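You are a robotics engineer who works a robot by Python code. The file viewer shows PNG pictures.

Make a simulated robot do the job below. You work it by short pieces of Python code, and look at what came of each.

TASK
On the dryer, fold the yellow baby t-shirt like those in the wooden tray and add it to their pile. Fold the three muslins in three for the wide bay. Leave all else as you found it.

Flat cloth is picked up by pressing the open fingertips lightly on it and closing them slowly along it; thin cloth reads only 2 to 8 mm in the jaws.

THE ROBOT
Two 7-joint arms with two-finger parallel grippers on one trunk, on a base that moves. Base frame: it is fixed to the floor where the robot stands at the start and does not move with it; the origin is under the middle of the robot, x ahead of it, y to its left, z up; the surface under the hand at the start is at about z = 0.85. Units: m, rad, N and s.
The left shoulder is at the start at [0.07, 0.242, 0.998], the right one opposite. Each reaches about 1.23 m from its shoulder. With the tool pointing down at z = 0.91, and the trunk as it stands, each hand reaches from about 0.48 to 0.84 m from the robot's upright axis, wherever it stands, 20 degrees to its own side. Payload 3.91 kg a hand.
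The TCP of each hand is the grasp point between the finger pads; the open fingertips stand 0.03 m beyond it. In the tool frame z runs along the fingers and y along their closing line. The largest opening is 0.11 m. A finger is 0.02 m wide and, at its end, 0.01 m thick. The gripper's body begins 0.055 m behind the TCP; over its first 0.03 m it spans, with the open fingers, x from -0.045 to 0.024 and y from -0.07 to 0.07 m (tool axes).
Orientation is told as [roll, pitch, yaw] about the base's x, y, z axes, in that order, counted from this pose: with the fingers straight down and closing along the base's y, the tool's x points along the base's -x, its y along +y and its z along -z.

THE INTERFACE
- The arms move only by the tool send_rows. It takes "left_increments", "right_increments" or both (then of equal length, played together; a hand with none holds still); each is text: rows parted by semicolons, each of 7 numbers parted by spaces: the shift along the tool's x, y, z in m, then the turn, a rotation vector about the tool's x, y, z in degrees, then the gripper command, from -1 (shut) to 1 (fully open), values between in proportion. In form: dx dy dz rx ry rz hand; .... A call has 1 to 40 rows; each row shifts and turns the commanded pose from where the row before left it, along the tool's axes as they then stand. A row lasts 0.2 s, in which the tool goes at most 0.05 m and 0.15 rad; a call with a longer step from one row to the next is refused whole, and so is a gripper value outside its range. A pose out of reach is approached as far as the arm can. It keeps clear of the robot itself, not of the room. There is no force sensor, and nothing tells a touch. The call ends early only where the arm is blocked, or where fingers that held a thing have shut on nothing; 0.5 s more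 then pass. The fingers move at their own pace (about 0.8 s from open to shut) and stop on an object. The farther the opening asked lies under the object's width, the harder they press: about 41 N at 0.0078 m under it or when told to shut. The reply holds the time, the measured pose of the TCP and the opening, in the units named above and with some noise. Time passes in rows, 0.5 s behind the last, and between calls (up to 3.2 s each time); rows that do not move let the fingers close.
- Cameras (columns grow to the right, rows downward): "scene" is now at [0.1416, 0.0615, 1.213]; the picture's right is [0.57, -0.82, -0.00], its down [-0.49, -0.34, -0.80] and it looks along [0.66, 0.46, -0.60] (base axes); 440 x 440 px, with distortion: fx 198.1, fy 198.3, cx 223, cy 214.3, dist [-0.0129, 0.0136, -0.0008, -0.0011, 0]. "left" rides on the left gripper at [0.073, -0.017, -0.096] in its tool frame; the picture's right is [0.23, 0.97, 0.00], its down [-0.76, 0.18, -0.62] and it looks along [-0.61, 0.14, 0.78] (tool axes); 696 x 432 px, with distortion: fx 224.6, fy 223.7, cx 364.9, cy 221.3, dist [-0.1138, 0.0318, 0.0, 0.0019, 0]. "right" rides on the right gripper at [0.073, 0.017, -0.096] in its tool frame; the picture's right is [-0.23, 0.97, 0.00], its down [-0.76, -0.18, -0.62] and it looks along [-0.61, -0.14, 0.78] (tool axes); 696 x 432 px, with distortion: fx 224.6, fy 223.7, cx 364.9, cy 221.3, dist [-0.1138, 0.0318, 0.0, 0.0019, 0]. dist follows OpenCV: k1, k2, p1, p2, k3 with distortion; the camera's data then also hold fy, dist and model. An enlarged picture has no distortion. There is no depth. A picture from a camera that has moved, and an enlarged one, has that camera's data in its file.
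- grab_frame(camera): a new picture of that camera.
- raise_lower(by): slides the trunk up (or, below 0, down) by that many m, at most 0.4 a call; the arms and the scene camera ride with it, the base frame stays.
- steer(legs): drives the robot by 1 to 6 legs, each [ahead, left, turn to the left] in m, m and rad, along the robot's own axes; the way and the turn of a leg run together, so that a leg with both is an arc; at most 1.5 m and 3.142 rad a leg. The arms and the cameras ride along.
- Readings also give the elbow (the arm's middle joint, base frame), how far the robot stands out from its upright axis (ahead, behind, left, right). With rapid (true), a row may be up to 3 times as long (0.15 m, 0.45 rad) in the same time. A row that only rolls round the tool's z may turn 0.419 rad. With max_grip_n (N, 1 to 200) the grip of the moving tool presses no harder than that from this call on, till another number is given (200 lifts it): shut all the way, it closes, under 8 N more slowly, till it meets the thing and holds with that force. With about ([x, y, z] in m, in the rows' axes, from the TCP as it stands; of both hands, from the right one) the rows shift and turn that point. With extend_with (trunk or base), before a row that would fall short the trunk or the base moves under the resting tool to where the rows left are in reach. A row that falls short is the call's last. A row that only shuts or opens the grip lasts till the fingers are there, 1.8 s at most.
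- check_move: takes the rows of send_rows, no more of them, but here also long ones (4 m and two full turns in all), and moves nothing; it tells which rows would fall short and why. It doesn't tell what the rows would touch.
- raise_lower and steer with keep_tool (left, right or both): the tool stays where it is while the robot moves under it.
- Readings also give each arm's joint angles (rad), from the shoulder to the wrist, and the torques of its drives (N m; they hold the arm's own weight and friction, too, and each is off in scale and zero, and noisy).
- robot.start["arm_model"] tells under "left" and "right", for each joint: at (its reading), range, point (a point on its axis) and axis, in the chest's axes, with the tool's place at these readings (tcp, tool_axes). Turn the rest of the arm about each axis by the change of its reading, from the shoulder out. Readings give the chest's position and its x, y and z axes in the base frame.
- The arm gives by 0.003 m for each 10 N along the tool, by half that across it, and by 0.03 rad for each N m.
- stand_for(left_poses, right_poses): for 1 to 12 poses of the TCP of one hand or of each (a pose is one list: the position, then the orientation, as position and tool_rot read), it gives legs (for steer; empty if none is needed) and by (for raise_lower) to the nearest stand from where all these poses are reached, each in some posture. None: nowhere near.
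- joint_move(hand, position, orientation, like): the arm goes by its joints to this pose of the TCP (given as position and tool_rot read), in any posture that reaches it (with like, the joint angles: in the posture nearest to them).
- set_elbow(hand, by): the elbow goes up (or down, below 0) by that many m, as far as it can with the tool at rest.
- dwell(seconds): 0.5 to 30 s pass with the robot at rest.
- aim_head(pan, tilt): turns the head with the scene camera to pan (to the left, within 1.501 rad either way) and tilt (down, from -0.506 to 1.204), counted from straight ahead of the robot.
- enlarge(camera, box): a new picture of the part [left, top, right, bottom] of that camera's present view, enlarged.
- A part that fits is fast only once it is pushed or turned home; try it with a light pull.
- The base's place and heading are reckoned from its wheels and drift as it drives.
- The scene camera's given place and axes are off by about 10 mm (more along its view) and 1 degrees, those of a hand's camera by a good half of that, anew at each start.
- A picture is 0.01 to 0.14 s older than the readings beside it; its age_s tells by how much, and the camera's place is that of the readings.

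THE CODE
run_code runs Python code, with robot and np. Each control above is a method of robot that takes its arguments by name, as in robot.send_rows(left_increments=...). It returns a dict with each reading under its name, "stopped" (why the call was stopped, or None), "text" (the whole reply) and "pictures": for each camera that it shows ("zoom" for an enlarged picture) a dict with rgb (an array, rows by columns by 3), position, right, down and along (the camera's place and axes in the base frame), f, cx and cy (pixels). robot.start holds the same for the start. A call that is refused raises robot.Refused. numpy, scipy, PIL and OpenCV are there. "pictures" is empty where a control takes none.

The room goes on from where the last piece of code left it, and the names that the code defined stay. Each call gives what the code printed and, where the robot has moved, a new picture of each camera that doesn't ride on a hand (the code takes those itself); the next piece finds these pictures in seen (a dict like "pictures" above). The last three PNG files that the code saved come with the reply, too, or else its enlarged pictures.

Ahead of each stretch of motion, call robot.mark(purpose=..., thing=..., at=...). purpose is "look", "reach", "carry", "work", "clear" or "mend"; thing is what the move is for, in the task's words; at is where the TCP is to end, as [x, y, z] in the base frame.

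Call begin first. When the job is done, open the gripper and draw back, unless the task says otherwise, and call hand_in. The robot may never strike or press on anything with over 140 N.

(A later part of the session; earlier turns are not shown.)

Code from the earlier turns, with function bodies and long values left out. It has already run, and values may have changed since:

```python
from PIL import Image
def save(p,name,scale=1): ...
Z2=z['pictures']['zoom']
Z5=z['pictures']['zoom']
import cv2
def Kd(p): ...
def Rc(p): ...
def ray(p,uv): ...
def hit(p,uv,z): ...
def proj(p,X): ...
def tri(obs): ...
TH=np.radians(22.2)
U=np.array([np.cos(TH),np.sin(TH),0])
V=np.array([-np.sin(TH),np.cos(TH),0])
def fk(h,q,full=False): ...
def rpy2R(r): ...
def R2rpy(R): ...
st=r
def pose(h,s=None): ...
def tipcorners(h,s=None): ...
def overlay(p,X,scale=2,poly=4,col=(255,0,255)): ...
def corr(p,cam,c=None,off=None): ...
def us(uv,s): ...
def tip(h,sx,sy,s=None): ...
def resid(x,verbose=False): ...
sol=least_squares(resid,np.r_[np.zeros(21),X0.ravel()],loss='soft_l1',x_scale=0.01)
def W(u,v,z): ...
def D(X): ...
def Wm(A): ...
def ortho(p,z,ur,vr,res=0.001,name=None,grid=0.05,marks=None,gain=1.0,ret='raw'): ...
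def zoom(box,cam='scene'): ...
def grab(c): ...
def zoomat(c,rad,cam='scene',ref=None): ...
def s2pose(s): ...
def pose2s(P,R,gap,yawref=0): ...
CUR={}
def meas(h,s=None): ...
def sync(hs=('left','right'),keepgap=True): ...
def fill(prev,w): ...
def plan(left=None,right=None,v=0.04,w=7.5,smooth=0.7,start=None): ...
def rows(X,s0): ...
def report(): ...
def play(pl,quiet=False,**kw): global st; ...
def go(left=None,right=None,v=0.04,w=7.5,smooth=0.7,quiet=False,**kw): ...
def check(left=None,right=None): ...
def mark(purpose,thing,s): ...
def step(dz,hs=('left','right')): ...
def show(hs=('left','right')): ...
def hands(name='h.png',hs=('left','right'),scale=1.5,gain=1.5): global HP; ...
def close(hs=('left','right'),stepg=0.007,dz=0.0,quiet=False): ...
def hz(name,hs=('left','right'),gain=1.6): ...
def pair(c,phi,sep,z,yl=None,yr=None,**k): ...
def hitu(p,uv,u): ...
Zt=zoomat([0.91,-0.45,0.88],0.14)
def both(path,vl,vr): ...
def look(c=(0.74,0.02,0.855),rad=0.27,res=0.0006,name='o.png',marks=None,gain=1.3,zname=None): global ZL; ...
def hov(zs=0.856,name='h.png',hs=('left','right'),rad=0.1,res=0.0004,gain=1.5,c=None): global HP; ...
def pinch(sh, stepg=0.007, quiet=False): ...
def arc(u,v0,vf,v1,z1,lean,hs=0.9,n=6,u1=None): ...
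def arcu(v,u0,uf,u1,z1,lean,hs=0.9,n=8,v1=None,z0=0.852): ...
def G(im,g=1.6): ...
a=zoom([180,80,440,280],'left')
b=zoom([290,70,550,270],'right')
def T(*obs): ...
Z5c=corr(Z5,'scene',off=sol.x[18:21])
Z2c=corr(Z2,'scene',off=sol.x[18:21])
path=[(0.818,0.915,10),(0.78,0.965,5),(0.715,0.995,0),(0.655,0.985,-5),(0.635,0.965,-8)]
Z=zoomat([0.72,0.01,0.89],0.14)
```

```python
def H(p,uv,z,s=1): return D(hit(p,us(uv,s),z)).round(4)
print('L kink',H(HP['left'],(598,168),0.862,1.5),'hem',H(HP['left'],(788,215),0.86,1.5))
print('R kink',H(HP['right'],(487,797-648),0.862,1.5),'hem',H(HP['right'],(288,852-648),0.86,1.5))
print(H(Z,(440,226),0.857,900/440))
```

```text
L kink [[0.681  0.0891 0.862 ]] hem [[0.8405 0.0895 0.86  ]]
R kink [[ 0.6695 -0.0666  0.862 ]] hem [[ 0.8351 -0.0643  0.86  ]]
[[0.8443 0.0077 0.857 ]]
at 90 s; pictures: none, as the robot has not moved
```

```python
path=[(0.682+0.118*np.cos(np.radians(a_)),0.862+0.118*np.sin(np.radians(a_)),l) for a_,l in((95,0),(75,6),(55,12),(35,18),(20,22),(8,25))]
mark('work','yellow baby t-shirt',[path[-1][0],0.072,path[-1][1],-90,25,10])
go(left=[[p[0],0.072,p[1],None,p[2]] for p in path],right=[[p[0]-0.003,-0.050,p[1],None,p[2]] for p in path],v=0.02,smooth=0.5)
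def three(c,rad=0.13,z=0.87):
    global Z,HP
    hands(); Z=zoomat([c[0],c[1],z],rad)
    o=ortho(Z,z,(c[0]-rad,c[0]+rad),(c[1]-rad,c[1]+rad),2*rad/700,grid=0.02,gain=1.6,ret='im')[:700,:700]
    Image.fromarray(np.hstack([cv2.resize(G(Z['rgb']),(700,700),interpolation=cv2.INTER_CUBIC),o])).save('z.png')
three((0.76,0.01))
```

```text
13 rows, t 93.0
left tip [  0.7985   0.0723   0.8789 -89.8363  24.8243  10.009    0.0024] err [-0.0003  0.0003  0.0005] q [ 1.29  0.58 -1.54  1.62  1.78 -1.54 -0.56] elb [0.6  0.52 1.15]
right tip [  0.7947  -0.0505   0.8801  89.9425  24.5564 -10.0145   0.0038] err [-0.0011 -0.0005  0.0016] q [ 1.44  0.6  -1.74  1.66  1.9  -1.39 -0.56] elb [ 0.62 -0.5   1.21]
at 93 s; pictures: scene, h.png, z.png
```

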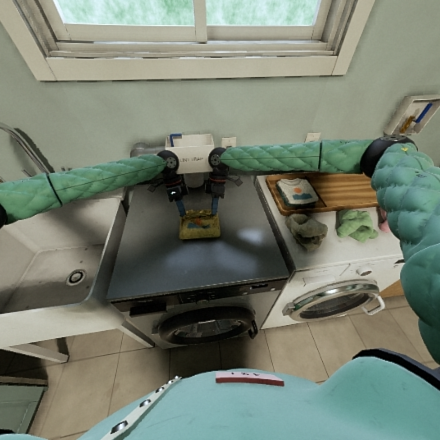

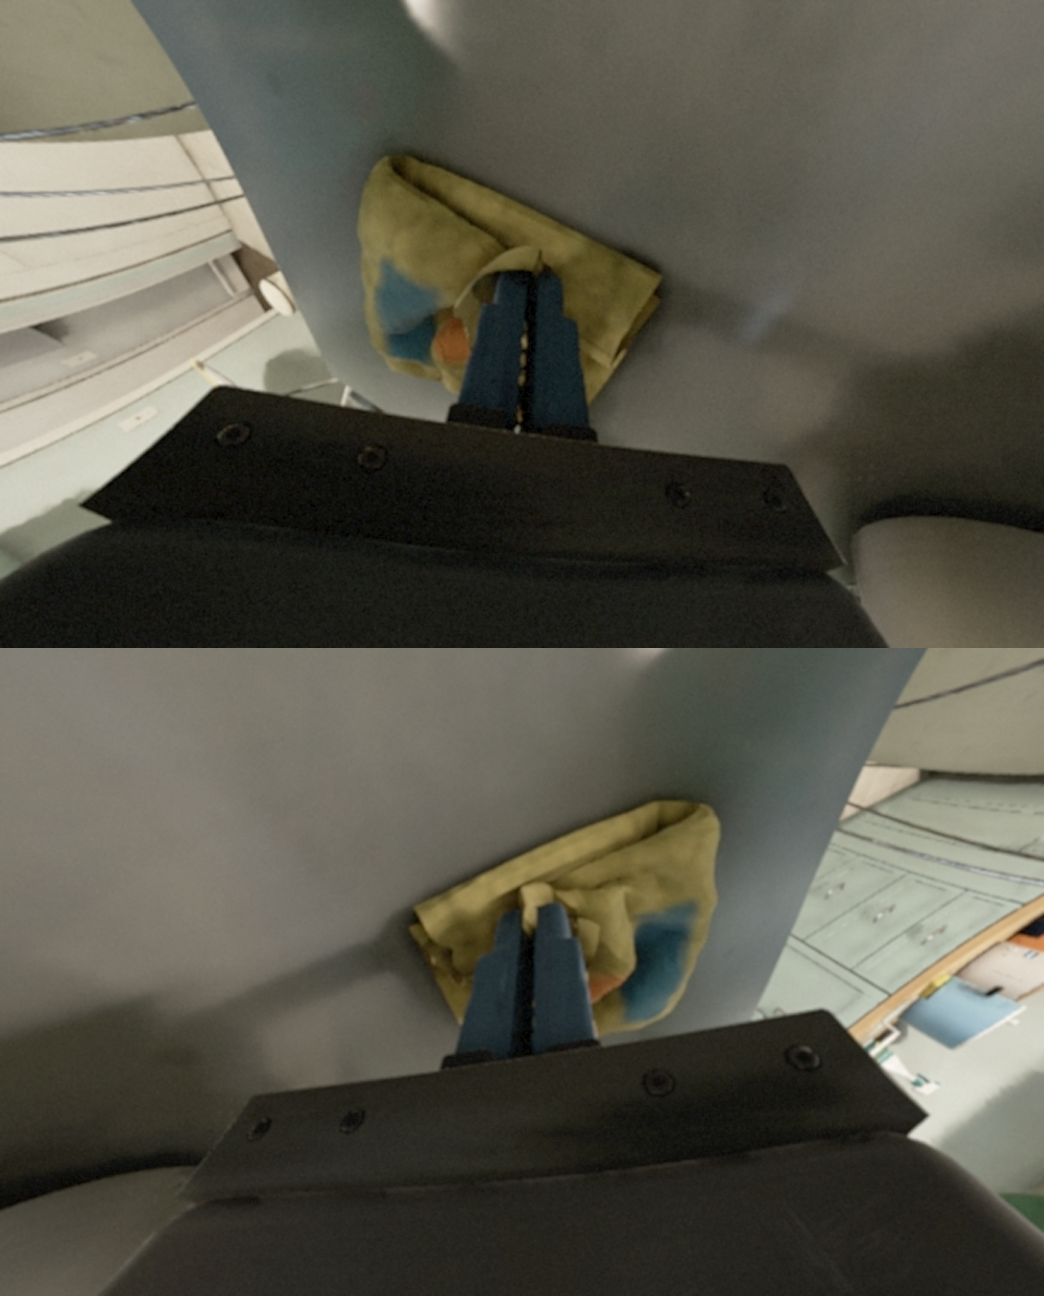

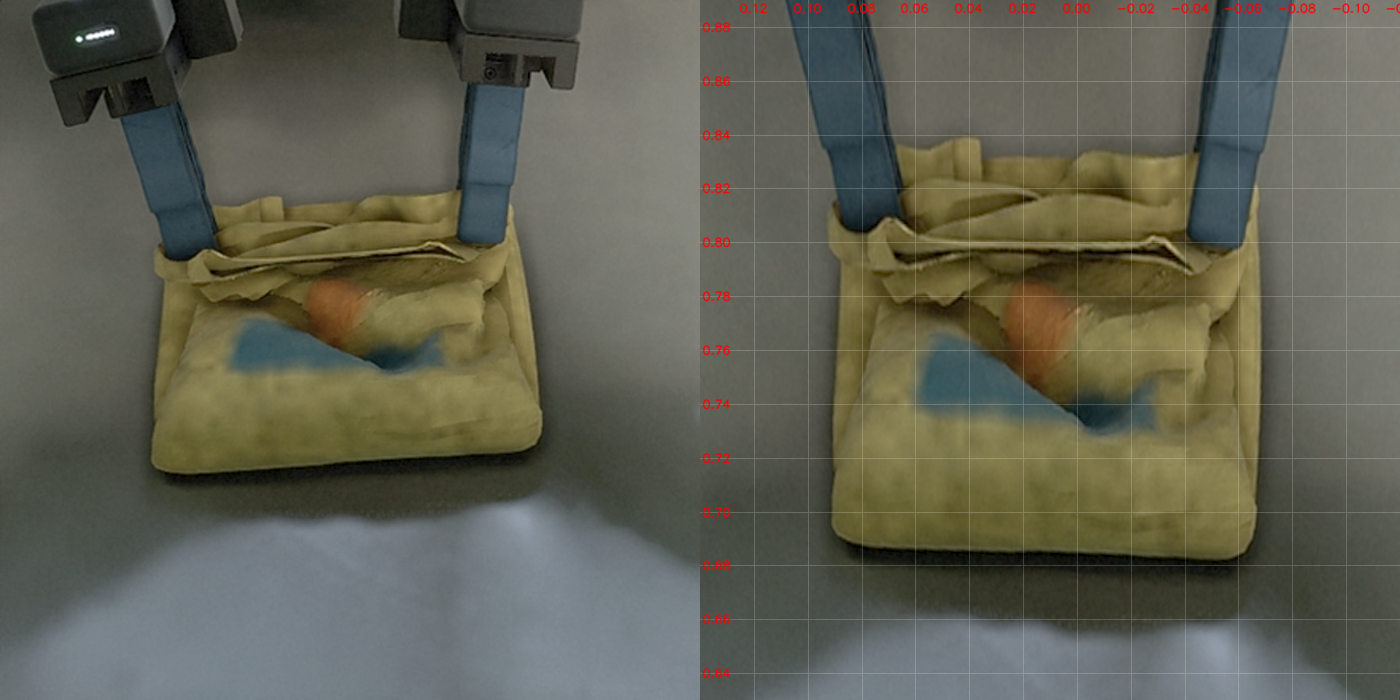

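```python
mark('clear','yellow baby t-shirt',[0.80,0.12,0.95,-90,0,10])
path=[(0.808,0.877,18,0.0),(0.824,0.876,8,0.022),(0.85,0.874,0,0.025),(0.868,0.88,0,0.025),(0.87,0.91,0,0.03)]
go(left=[[p[0],0.072,p[1],None,p[2],None,p[3]] for p in path]+[[0.80,0.13,0.945]],right=[[p[0]-0.002,-0.050,p[1],None,p[2],None,p[3]] for p in path]+[[0.80,-0.11,0.945]],v=[0.007,0.007,0.01,0.012,0.02,0.03],smooth=0.4)
three((0.77,0.01))
```

```text
14 rows, t 96.4
left tip [  0.7999   0.1297   0.9459 -90.0854  -0.0985  10.0269   0.0297] err [-0.0001 -0.0003  0.0009] q [ 1.37  0.77 -1.53  1.92  1.47 -1.36 -0.45] elb [0.54 0.6  1.2 ]
right tip [ 0.7995 -0.1104  0.9462 90.0898 -0.0979 -9.9123  0.0292] err [-0.0005 -0.0004  0.0012] q [ 1.55  0.78 -1.76  1.94  1.54 -1.22 -0.4 ] elb [ 0.57 -0.59  1.26]
at 96 s; pictures: scene, h.png, z.png
```

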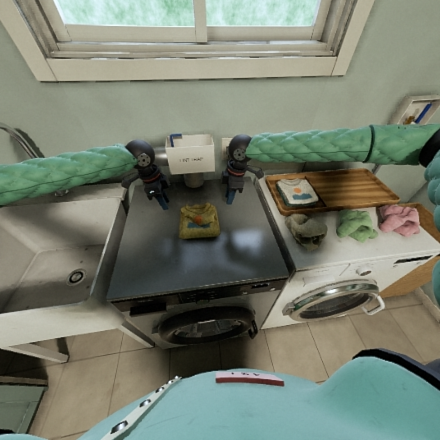

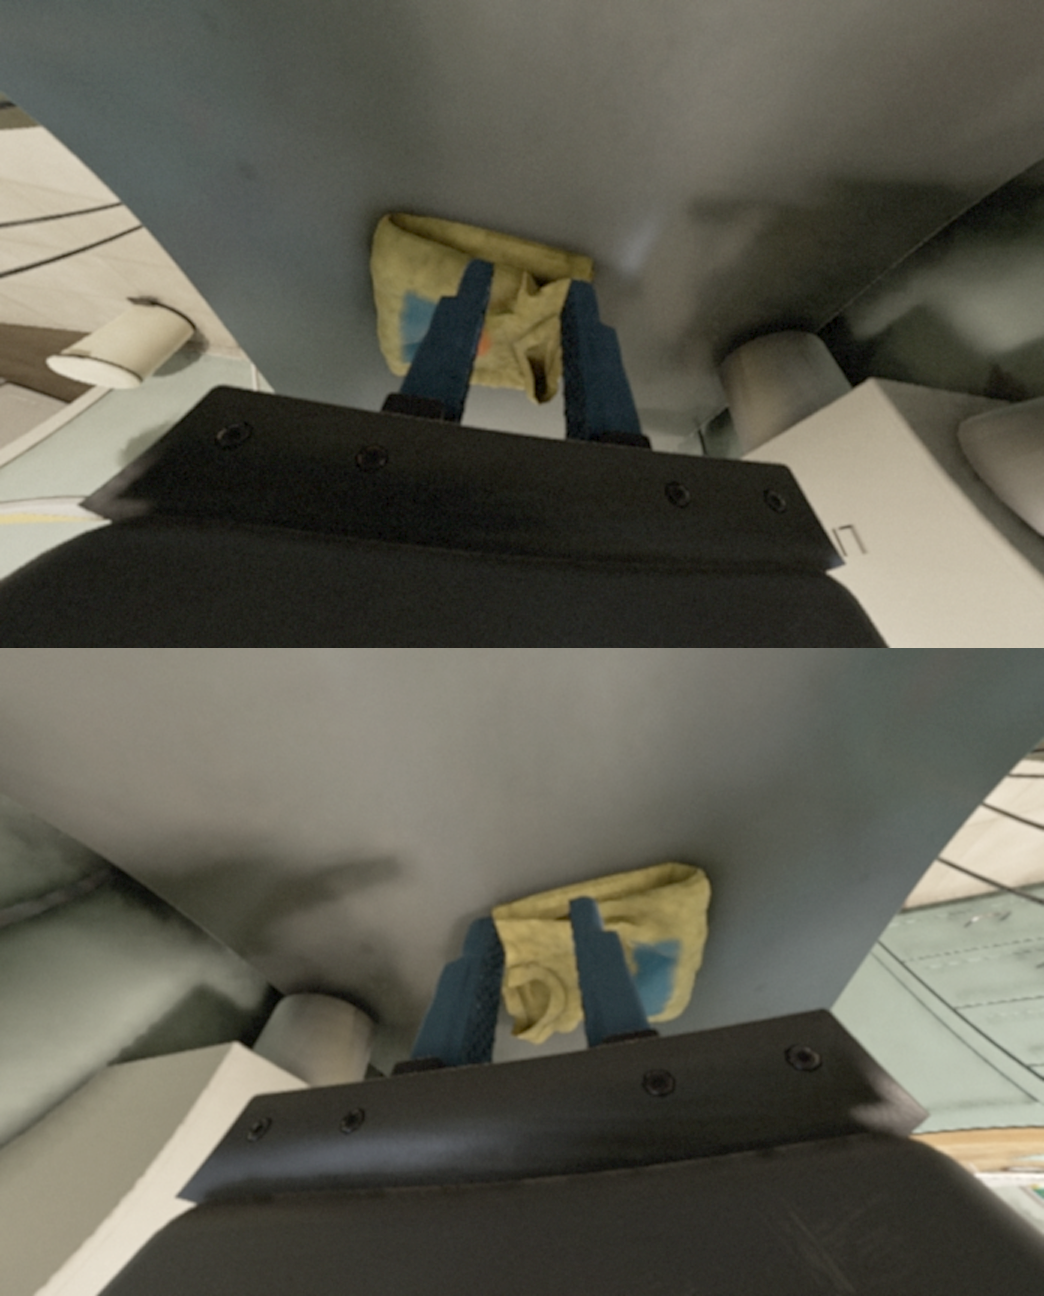

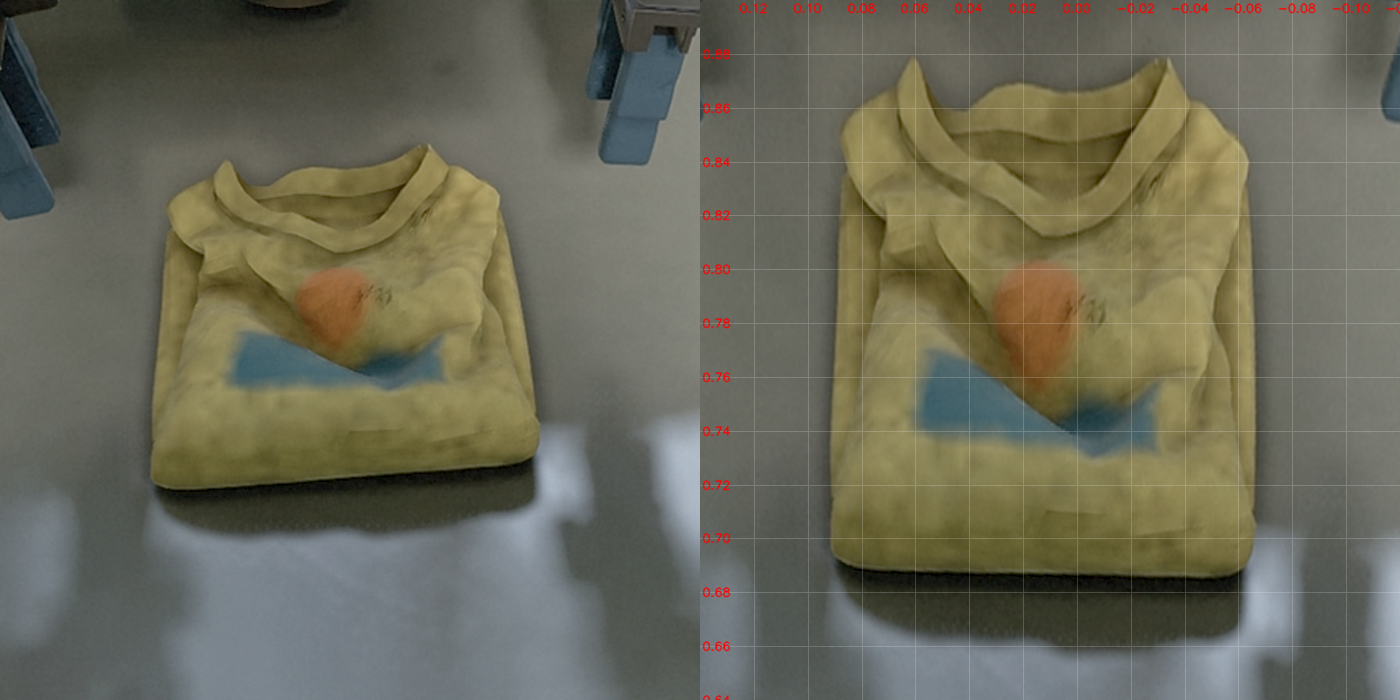

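```python
a=zoomat([0.77,0.01,0.875],0.1,'left'); b=zoomat([0.77,0.01,0.875],0.1,'right')
Image.fromarray(G(np.vstack([a['rgb'],b['rgb']]))).resize((1044,1296),Image.LANCZOS).save('h.png')
def sweep(ps,c,rad,zs,res=0.001,win=4,mask=None):
    best=[]
    for z in zs:
        ims=[];ms=[]
        for p in ps:
            o=ortho(p,z,(c[0]-rad,c[0]+rad),(c[1]-rad,c[1]+rad),res,grid=0).astype(np.float32)
            m=(o.sum(2)>20)&~((o[...,2]>o[...,0]*1.25)&(o.sum(2)<170))
            l=np.log(o+8); l=cv2.GaussianBlur(l,(0,0),0.8)-cv2.GaussianBlur(l,(0,0),6); ims.append(l); ms.append(m)
        sc=0; n=1e-3
        for i in range(len(ps)):
            for j in range(i):
                f=lambda x:cv2.GaussianBlur(x.sum(2),(0,0),win)
                ncc=f(ims[i]*ims[j])/np.sqrt(f(ims[i]**2)*f(ims[j]**2)+1e-8); w=cv2.GaussianBlur((ms[i]&ms[j]).astype(np.float32),(0,0),win)**2
                sc=sc+w*ncc; n=n+w
        best.append(sc/(n+0.3))
    best=np.array(best); return zs[best.argmax(0)],best.max(0)
def hmap(ps,c,rad,zs=np.arange(0.85,0.92,0.002),name='hm.png',**k):
    hm,q=sweep(ps,c,rad,zs,**k)
    col=cv2.applyColorMap(np.uint8(255*(hm-zs[0])/(zs[-1]-zs[0])),cv2.COLORMAP_JET)[...,::-1].copy(); col[q<0.35]=0
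    Image.fromarray(col).resize((600,600),Image.NEAREST).save(name); return hm,q
hm,q=hmap([Z,a,b],(0.77,0.01),0.11)
print(np.where(q>0.35,(hm-0.851)*1000,-1)[10::12,20:200:12].round().astype(int))
```

```text
[[-1 -1 -1 -1 37 37 -1 -1 -1 -1 -1 -1 -1 -1 -1]
 [-1 39 45 47 61 33 -1 59 -1 -1 -1 -1 45 45 -1]
 [ 1 31 23 35 35  3 29 35 35 35 11 21  1 47 59]
 [-1 -1 13 43 23 23 -1  3 41 -1 65 -1 -1 69 -1]
 [ 1 -1 13 13 39 35 37 33 -1 15 35 -1 33 23 -1]
 [31 -1 45 31 33 35 35 33 25 37 -1 27 27 23  5]
 [-1  3 -1 -1 45 31 27  7 27 25 -1  3 29 -1 -1]
 [ 1 27 13 13  7 25 33 31 57 -1 -1 -1 -1 69 69]
 [ 1 45 -1 -1 -1 -1 -1 -1 -1 -1 -1 -1 -1 69 69]
 [ 1 25 47 -1 57 -1 -1 -1 -1 -1 -1 -1 -1 -1  3]
 [ 1 23 -1 33 -1 -1 -1 -1 -1 29 -1 19 23 -1  3]
 [ 1 -1 31 35 -1 65 -1 -1  1 -1 -1 33 25 69  3]
 [ 1  1 15 35 37 37 55 -1 63 65 19 33 33 23  1]
 [-1 -1 27 33 37 37 39 39 39 37 37 33 33 23 23]
 [69  7 27  9 11 13 13 13 13 11 11 27 13 19 -1]
 [-1 -1 -1 49 -1 -1 -1 35 35 -1 15 15 15 15 -1]
 [35 -1 -1 -1 59 -1 17 15 15 17 15 15 15 15 -1]
 [-1 25 19  3  7  5  3 13 21  1  1  1 25 15 59]]
at 96 s; pictures: h.png, hm.png
```

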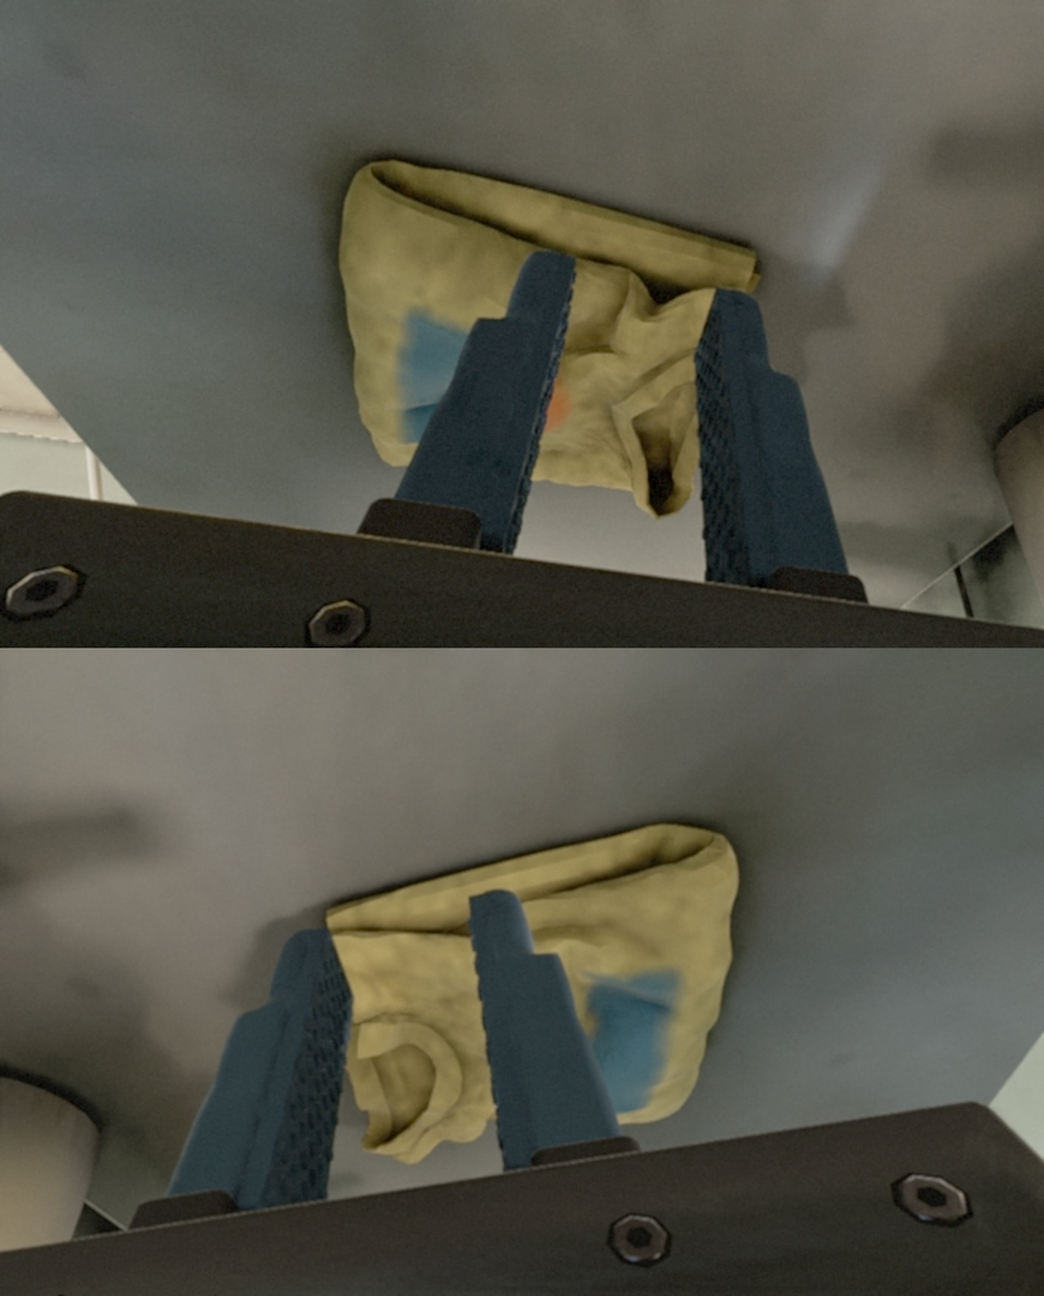

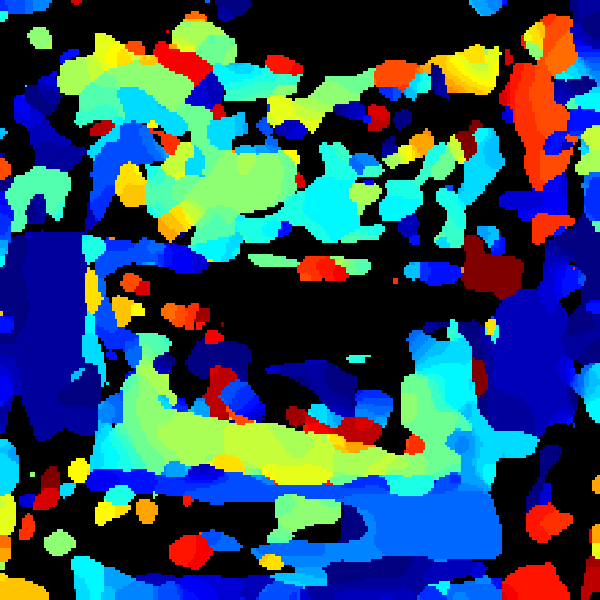

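```python
def pinch(sh,stepg=0.007,quiet=False):
    n=int(np.ceil(max(CUR[h][6] for h in sh)/stepg)); pl={}
    for h in sh:
        nh=min(n,int(np.ceil(CUR[h][6]/0.0055))); d=np.r_[sh[h],0][:3]
        X=np.repeat(CUR[h][None],n+2,0); f=np.r_[np.zeros(n-nh),np.linspace(0,1,nh+1)[1:],1,1]
        X[:,6]=CUR[h][6]*(1-f); X[:,:3]+=f[:,None]*d; pl[h]=X
    play(pl,quiet=quiet)
mark('reach','yellow baby t-shirt',[0.702,0.069,0.86,-90,-20,8])
go(left=[[0.705,0.08,0.925,-90,-20,8,0.038],[0.702,0.069,0.875],[None,None,0.8605]],right=[[0.703,-0.055,0.925,90,-20,-8,0.038],[0.700,-0.044,0.875],[None,None,0.8605]],v=[0.035,0.02,0.008],smooth=0.5)
hz('h0.png')
```

```text
10 rows, t 98.7
left tip [  0.7017   0.0696   0.8614 -90.155  -20.2537   7.8377   0.0375] err [-0.0003  0.0006  0.0009] q [ 1.24  0.74 -1.66  2.21  0.82 -1.31 -0.02] elb [0.54 0.59 1.14]
right tip [  0.6988  -0.0447   0.8618  90.0991 -19.857   -7.9862   0.0381] err [-0.0012 -0.0007  0.0013] q [ 1.44  0.7  -1.9   2.22  0.85 -1.2   0.14] elb [ 0.59 -0.56  1.21]
at 99 s; pictures: scene, h0.png
```

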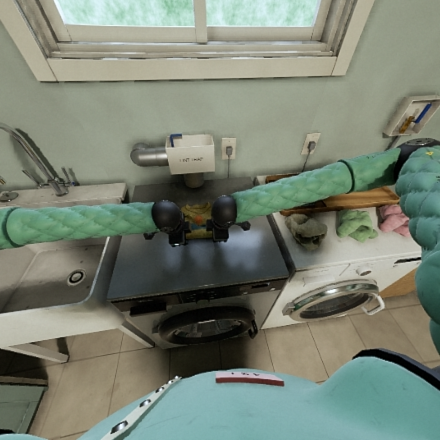

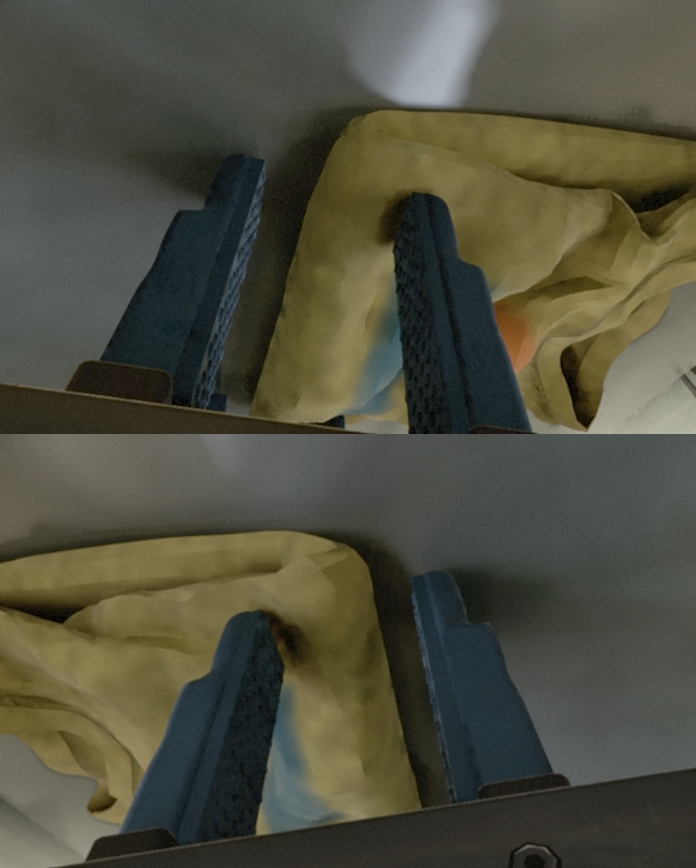

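```python
go(left=[[0.711,None,0.858]],right=[[0.708,None,0.858]],v=0.008,smooth=0.3)
pinch({'left':(0.011,0,-0.004),'right':(0.011,0,-0.004)}); hz('h1.png')
```

```text
2 rows, t 99.8
left tip [  0.7075   0.07     0.8611 -90.2574 -19.3366   7.6218   0.0381] err [-0.0035  0.001   0.0031] q [ 1.24  0.73 -1.66  2.19  0.85 -1.3  -0.04] elb [0.54 0.59 1.14]
right tip [  0.7055  -0.0447   0.8603  90.1273 -19.7431  -7.877    0.0381] err [-0.0025 -0.0007  0.0023] q [ 1.44  0.7  -1.89  2.2   0.86 -1.19  0.13] elb [ 0.59 -0.55  1.21]
8 rows, t 101.6
left tip [  0.7206   0.0691   0.8582 -89.8088 -20.1852   7.7723   0.007 ] err [-0.0014  0.0001  0.0042] q [ 1.24  0.73 -1.66  2.17  0.84 -1.29 -0.05] elb [0.54 0.58 1.14]
right tip [  0.7179  -0.0443   0.8578  90.1114 -19.973   -7.8756   0.0081] err [-0.0011 -0.0003  0.0038] q [ 1.44  0.7  -1.89  2.18  0.87 -1.18  0.11] elb [ 0.59 -0.55  1.21]
at 102 s; pictures: scene, h1.png
```

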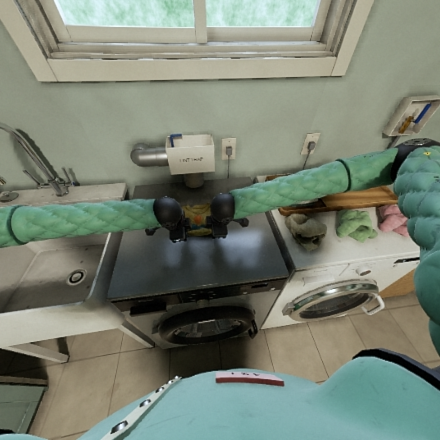

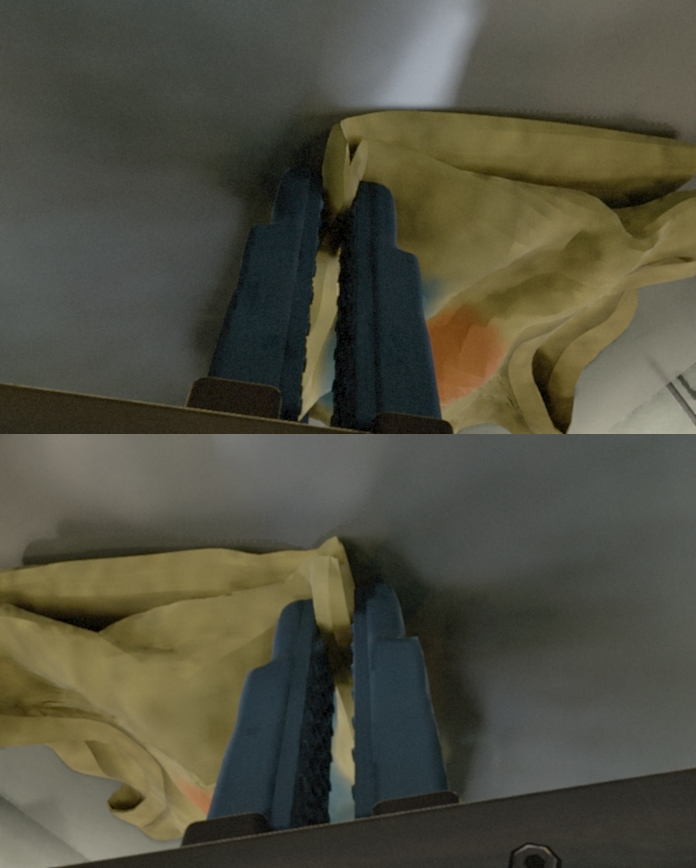

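```python
mark('carry','yellow baby t-shirt',[0.82,0.069,1.07,-90,-35,8])
path=[(0.73,0.90,-24),(0.77,0.98,-32),(0.82,1.065,-35)]
go(left=[[p[0]+0.002,None,p[1],None,p[2]] for p in path],right=[[p[0],None,p[1],None,p[2]] for p in path],v=[0.015,0.025,0.025],smooth=0.6)
hands(); Z=zoomat([0.84,0.01,0.98],0.14); Image.fromarray(G(Z['rgb'])).resize((900,900),Image.LANCZOS).save('z.png')
```

```text
13 rows, t 104.7
left tip [  0.8214   0.0691   1.0651 -90.0871 -34.8917   8.1699   0.0065] err [-0.0006  0.0001  0.0001] q [ 1.47  0.73 -1.52  2.15  0.9  -1.37 -0.12] elb [0.56 0.58 1.24]
right tip [  0.8194  -0.0442   1.0664  90.0859 -34.9117  -7.8032   0.0073] err [-0.0006 -0.0002  0.0014] q [ 1.68  0.72 -1.76  2.17  0.95 -1.26  0.03] elb [ 0.59 -0.56  1.32]
at 106 s; pictures: scene, h.png, z.png
```

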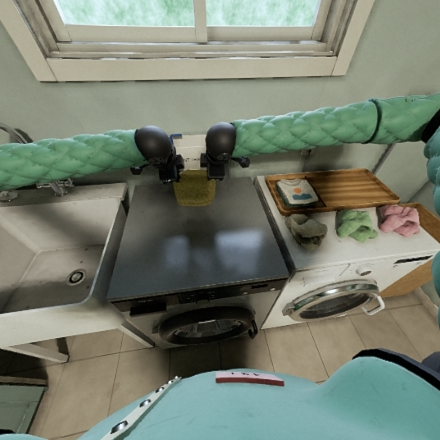

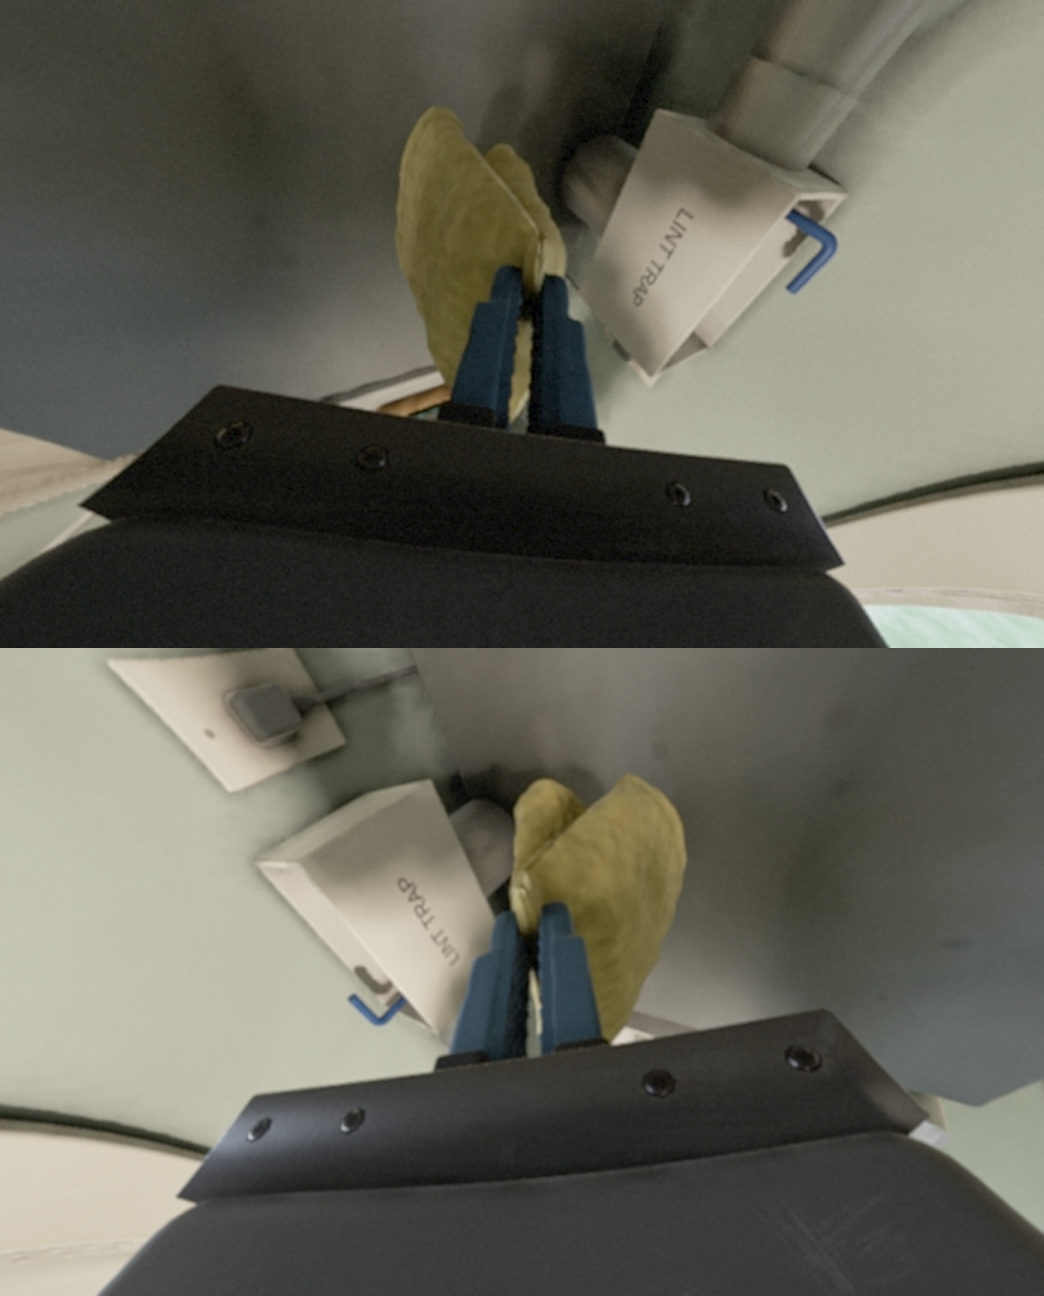

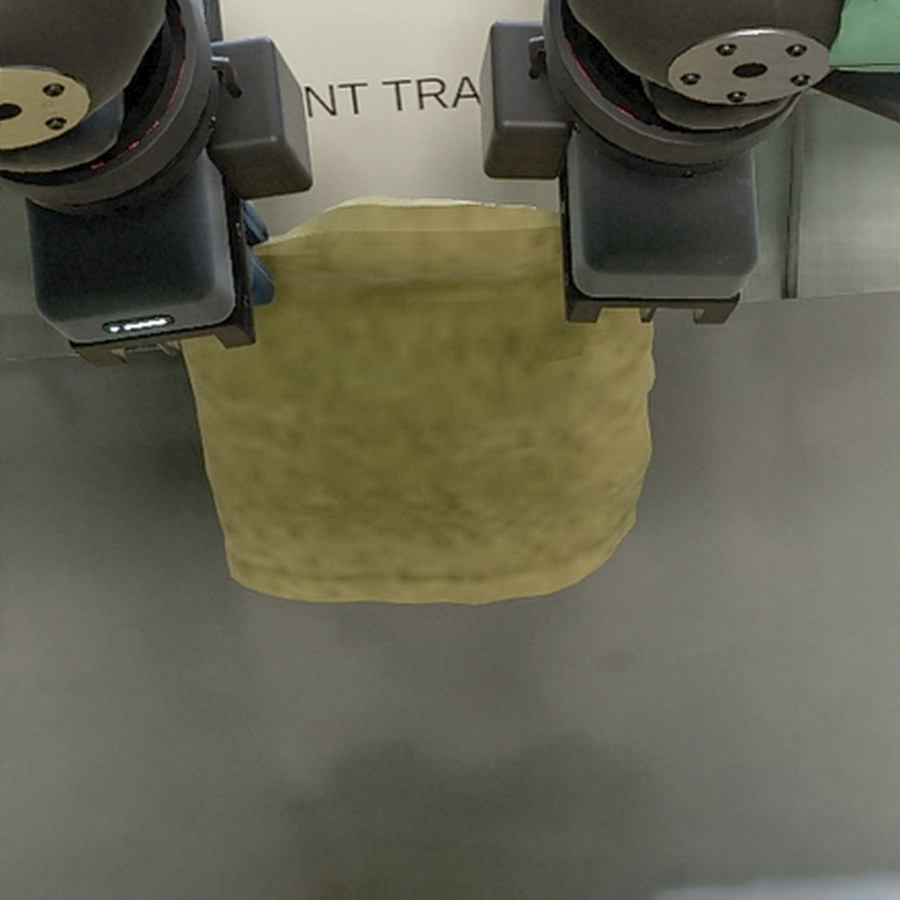

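```python
print(T((Z,us((232,575),900/440)),(HP['left'],us((436,108),1.5))),T((Z,us((635,520),900/440)),(HP['right'],us((630,776-648),1.5))))
def drive(du,dv,dth=None,**kw):
    global st
    x,y,hd=st['robot x, y, heading']; d=du*U+dv*V
    dth=(TH-hd) if dth is None else dth
    c,s=np.cos(hd+dth/2),np.sin(hd+dth/2)
    st=robot.steer(legs=[[float(c*d[0]+s*d[1]),float(-s*d[0]+c*d[1]),float(dth)]],**kw)
    sync(); b=st['robot x, y, heading']; print('stopped',st['stopped'],'base',D([b[0],b[1],0]),np.degrees(b[2]-TH)); report()
mark('carry','yellow baby t-shirt',[0.82,-0.395,1.07,-90,-35,8])
drive(0.0,-0.46)
S=grab('scene'); save(S,'s.png',2.2)
Zp=zoomat([0.85,-0.5,0.87],0.27); ortho(Zp,0.885,(0.5,1.1),(-0.9,-0.2),0.0007,'o1.png',gain=1.3);
```

```text
(array([0.8329, 0.0944, 0.9202]), array([0.0003, 0.0003])) (array([ 0.8307, -0.0559,  0.9335]), array([0.0003, 0.0003]))
stopped None base [ 0.076  -0.4638  0.    ] -0.7140826825941284
left tip [  0.8227  -0.415    1.0652 -91.9737 -34.6606   9.3178   0.0065] err [0. 0. 0.] q [ 1.47  0.73 -1.52  2.15  0.9  -1.37 -0.12] elb [0.58 0.11 1.24]
right tip [  0.8163  -0.5287   1.0668  88.1952 -35.1501  -6.6471   0.0073] err [0. 0. 0.] q [ 1.68  0.72 -1.76  2.17  0.95 -1.26  0.04] elb [ 0.57 -1.04  1.32]
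at 110 s; pictures: scene, s.png, o1.png
```

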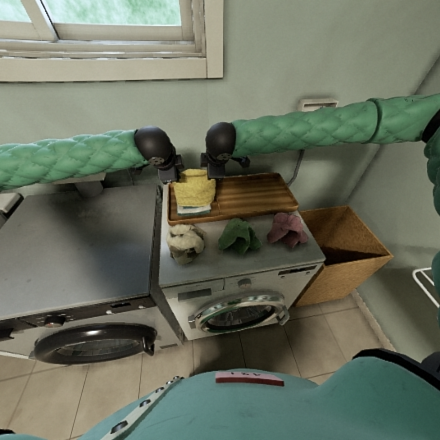

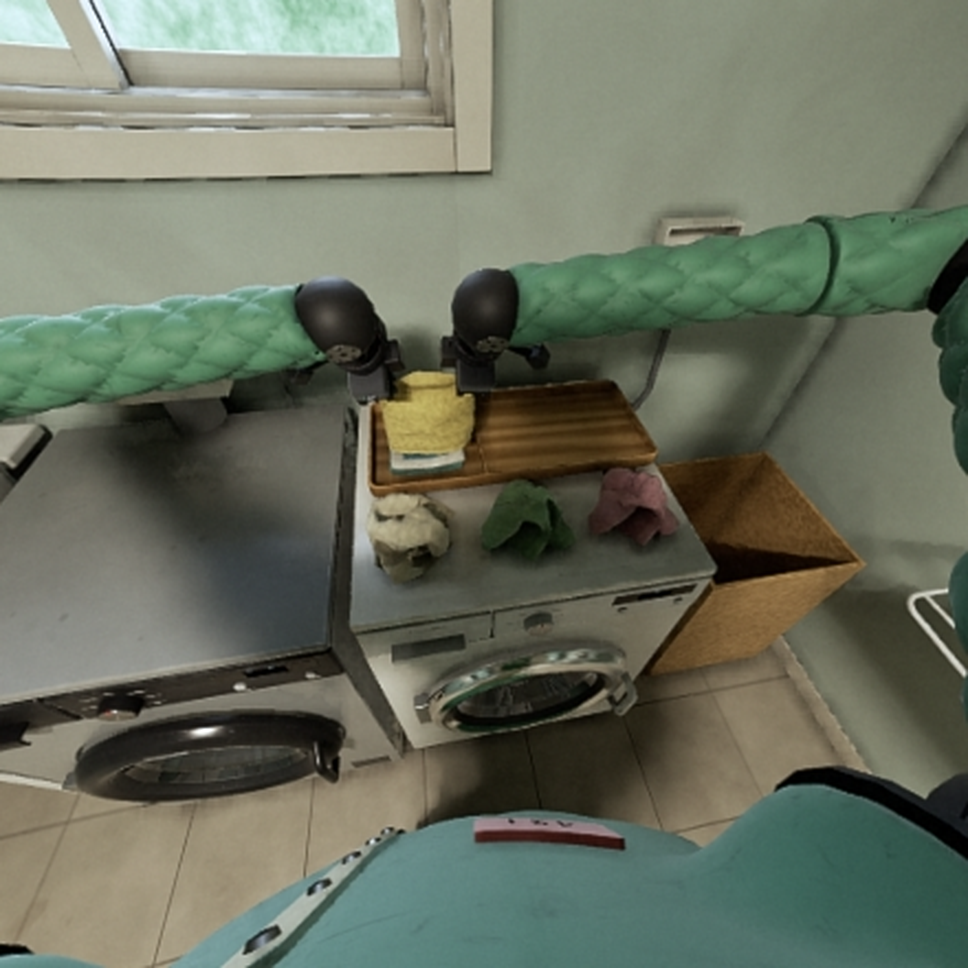

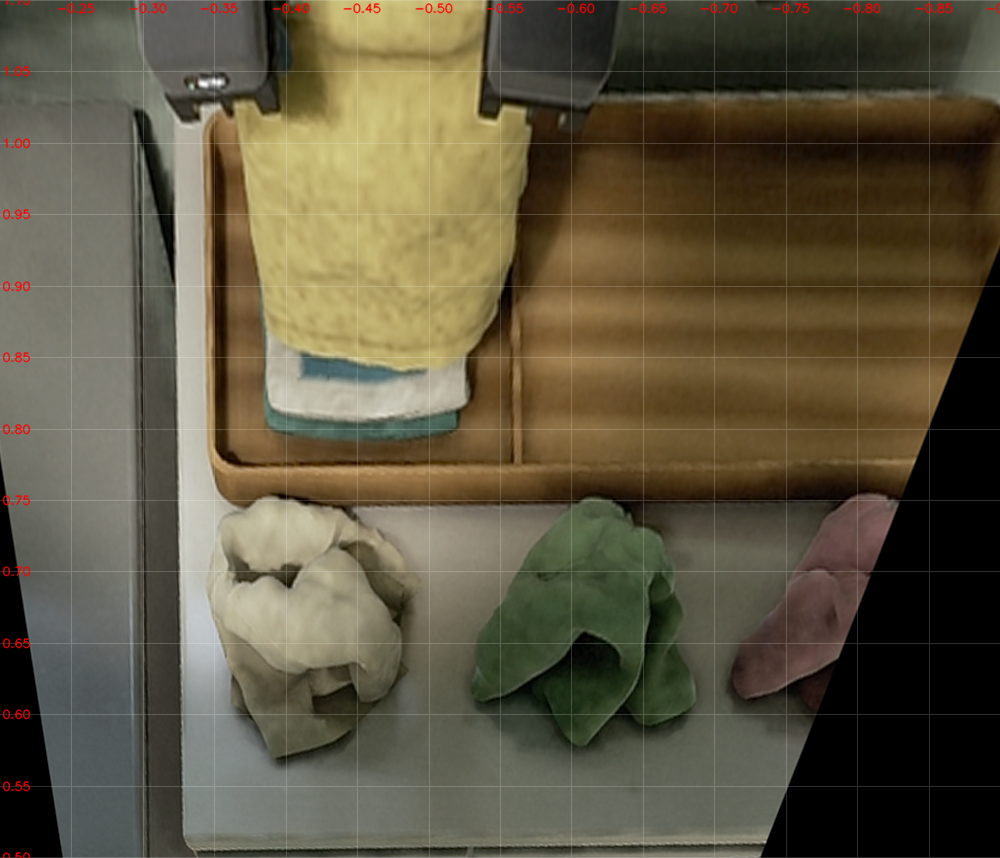

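```python
path=[(0.93,1.07,-35),(0.977,1.055,-35),(0.965,1.03,-35),(0.915,0.992,-35),(0.865,0.94,-32),(0.836,0.898,-27)]
Lp=[[p[0]+0.001,-0.3995,p[1],-90,p[2],8] for p in path]; Rp=[[p[0]-0.001,-0.513,p[1],90,p[2],-8] for p in path]
check(Lp,Rp)
mark('carry','yellow baby t-shirt',Lp[-1])
go(left=Lp,right=Rp,v=[0.03,0.018,0.012,0.018,0.018,0.015],smooth=0.6)
three((0.90,-0.455),z=0.90)
```

```text
every row is in reach
22 rows, t 115.4
left tip [  0.8367  -0.4004   0.8982 -89.7937 -27.0871   7.5778   0.0065] err [-0.0003 -0.0009  0.0002] q [ 1.29  0.71 -1.6   2.01  0.83 -1.24 -0.14] elb [0.57 0.1  1.16]
right tip [  0.8347  -0.5139   0.898   90.0694 -27.0841  -8.2447   0.0073] err [-0.0003 -0.0009 -0.    ] q [ 1.49  0.65 -1.84  2.    0.88 -1.11 -0.02] elb [ 0.59 -1.01  1.24]
at 116 s; pictures: scene, h.png, z.png
```

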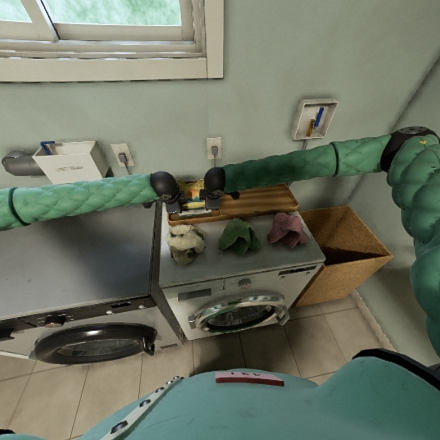

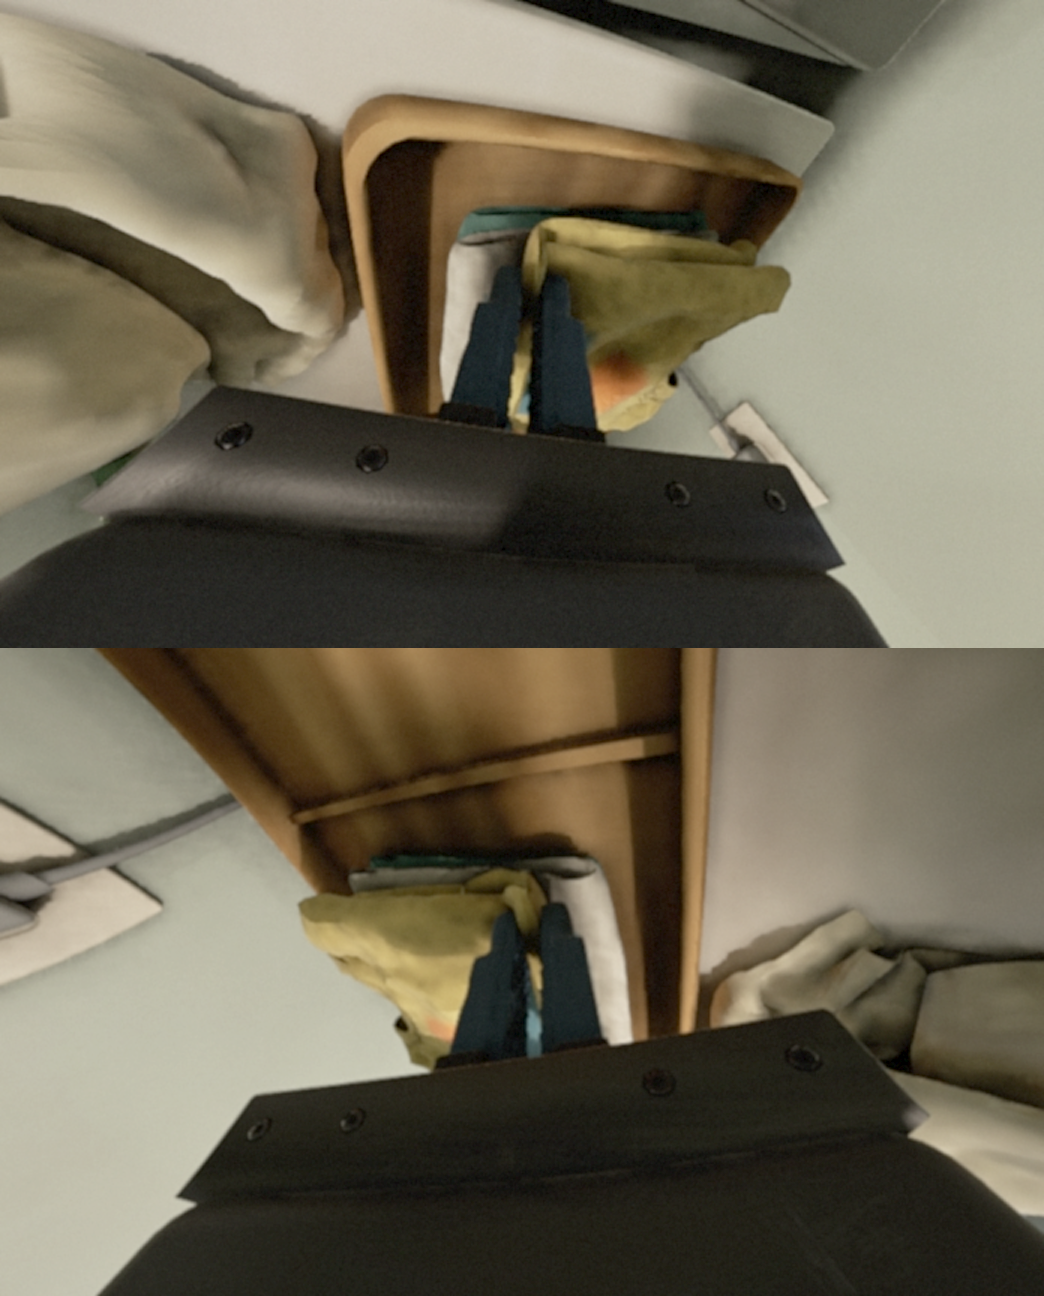

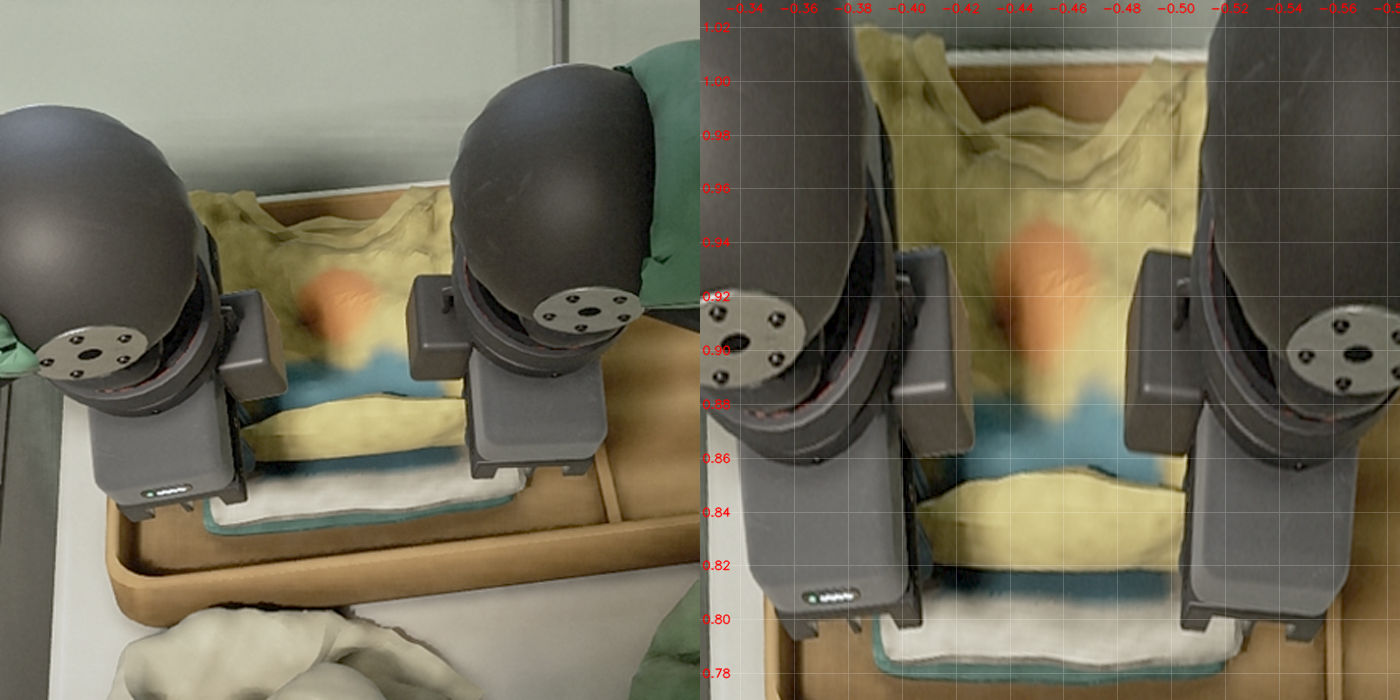

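```python
mark('clear','yellow baby t-shirt',[0.80,-0.36,0.97,-90,0,8])
path=[(0.829,0.896,-27,0.0),(0.818,0.897,-22,0.026),(0.798,0.899,-10,0.028),(0.782,0.905,-4,0.028),(0.78,0.935,0,0.04)]
go(left=[[p[0]+0.001,-0.3995,p[1],-90,p[2],8,p[3]] for p in path]+[[0.80,-0.36,0.97]],right=[[p[0]-0.001,-0.513,p[1],90,p[2],-8,p[3]] for p in path]+[[0.80,-0.55,0.97]],v=[0.007,0.007,0.01,0.012,0.02,0.03],smooth=0.4)
three((0.90,-0.455),z=0.90)
```

```text
11 rows, t 119.1
left tip [  0.7996  -0.3606   0.9706 -89.8663  -0.0184   7.9068   0.0397] err [-0.0004 -0.0006  0.0006] q [ 1.39  0.76 -1.51  1.94  1.47 -1.43 -0.38] elb [0.57 0.12 1.21]
right tip [ 0.8001 -0.5514  0.9702 89.8215  0.0883 -8.1936  0.04  ] err [ 0.0001 -0.0014  0.0002] q [ 1.59  0.7  -1.76  1.92  1.57 -1.27 -0.37] elb [ 0.58 -1.03  1.28]
at 119 s; pictures: scene, h.png, z.png
```

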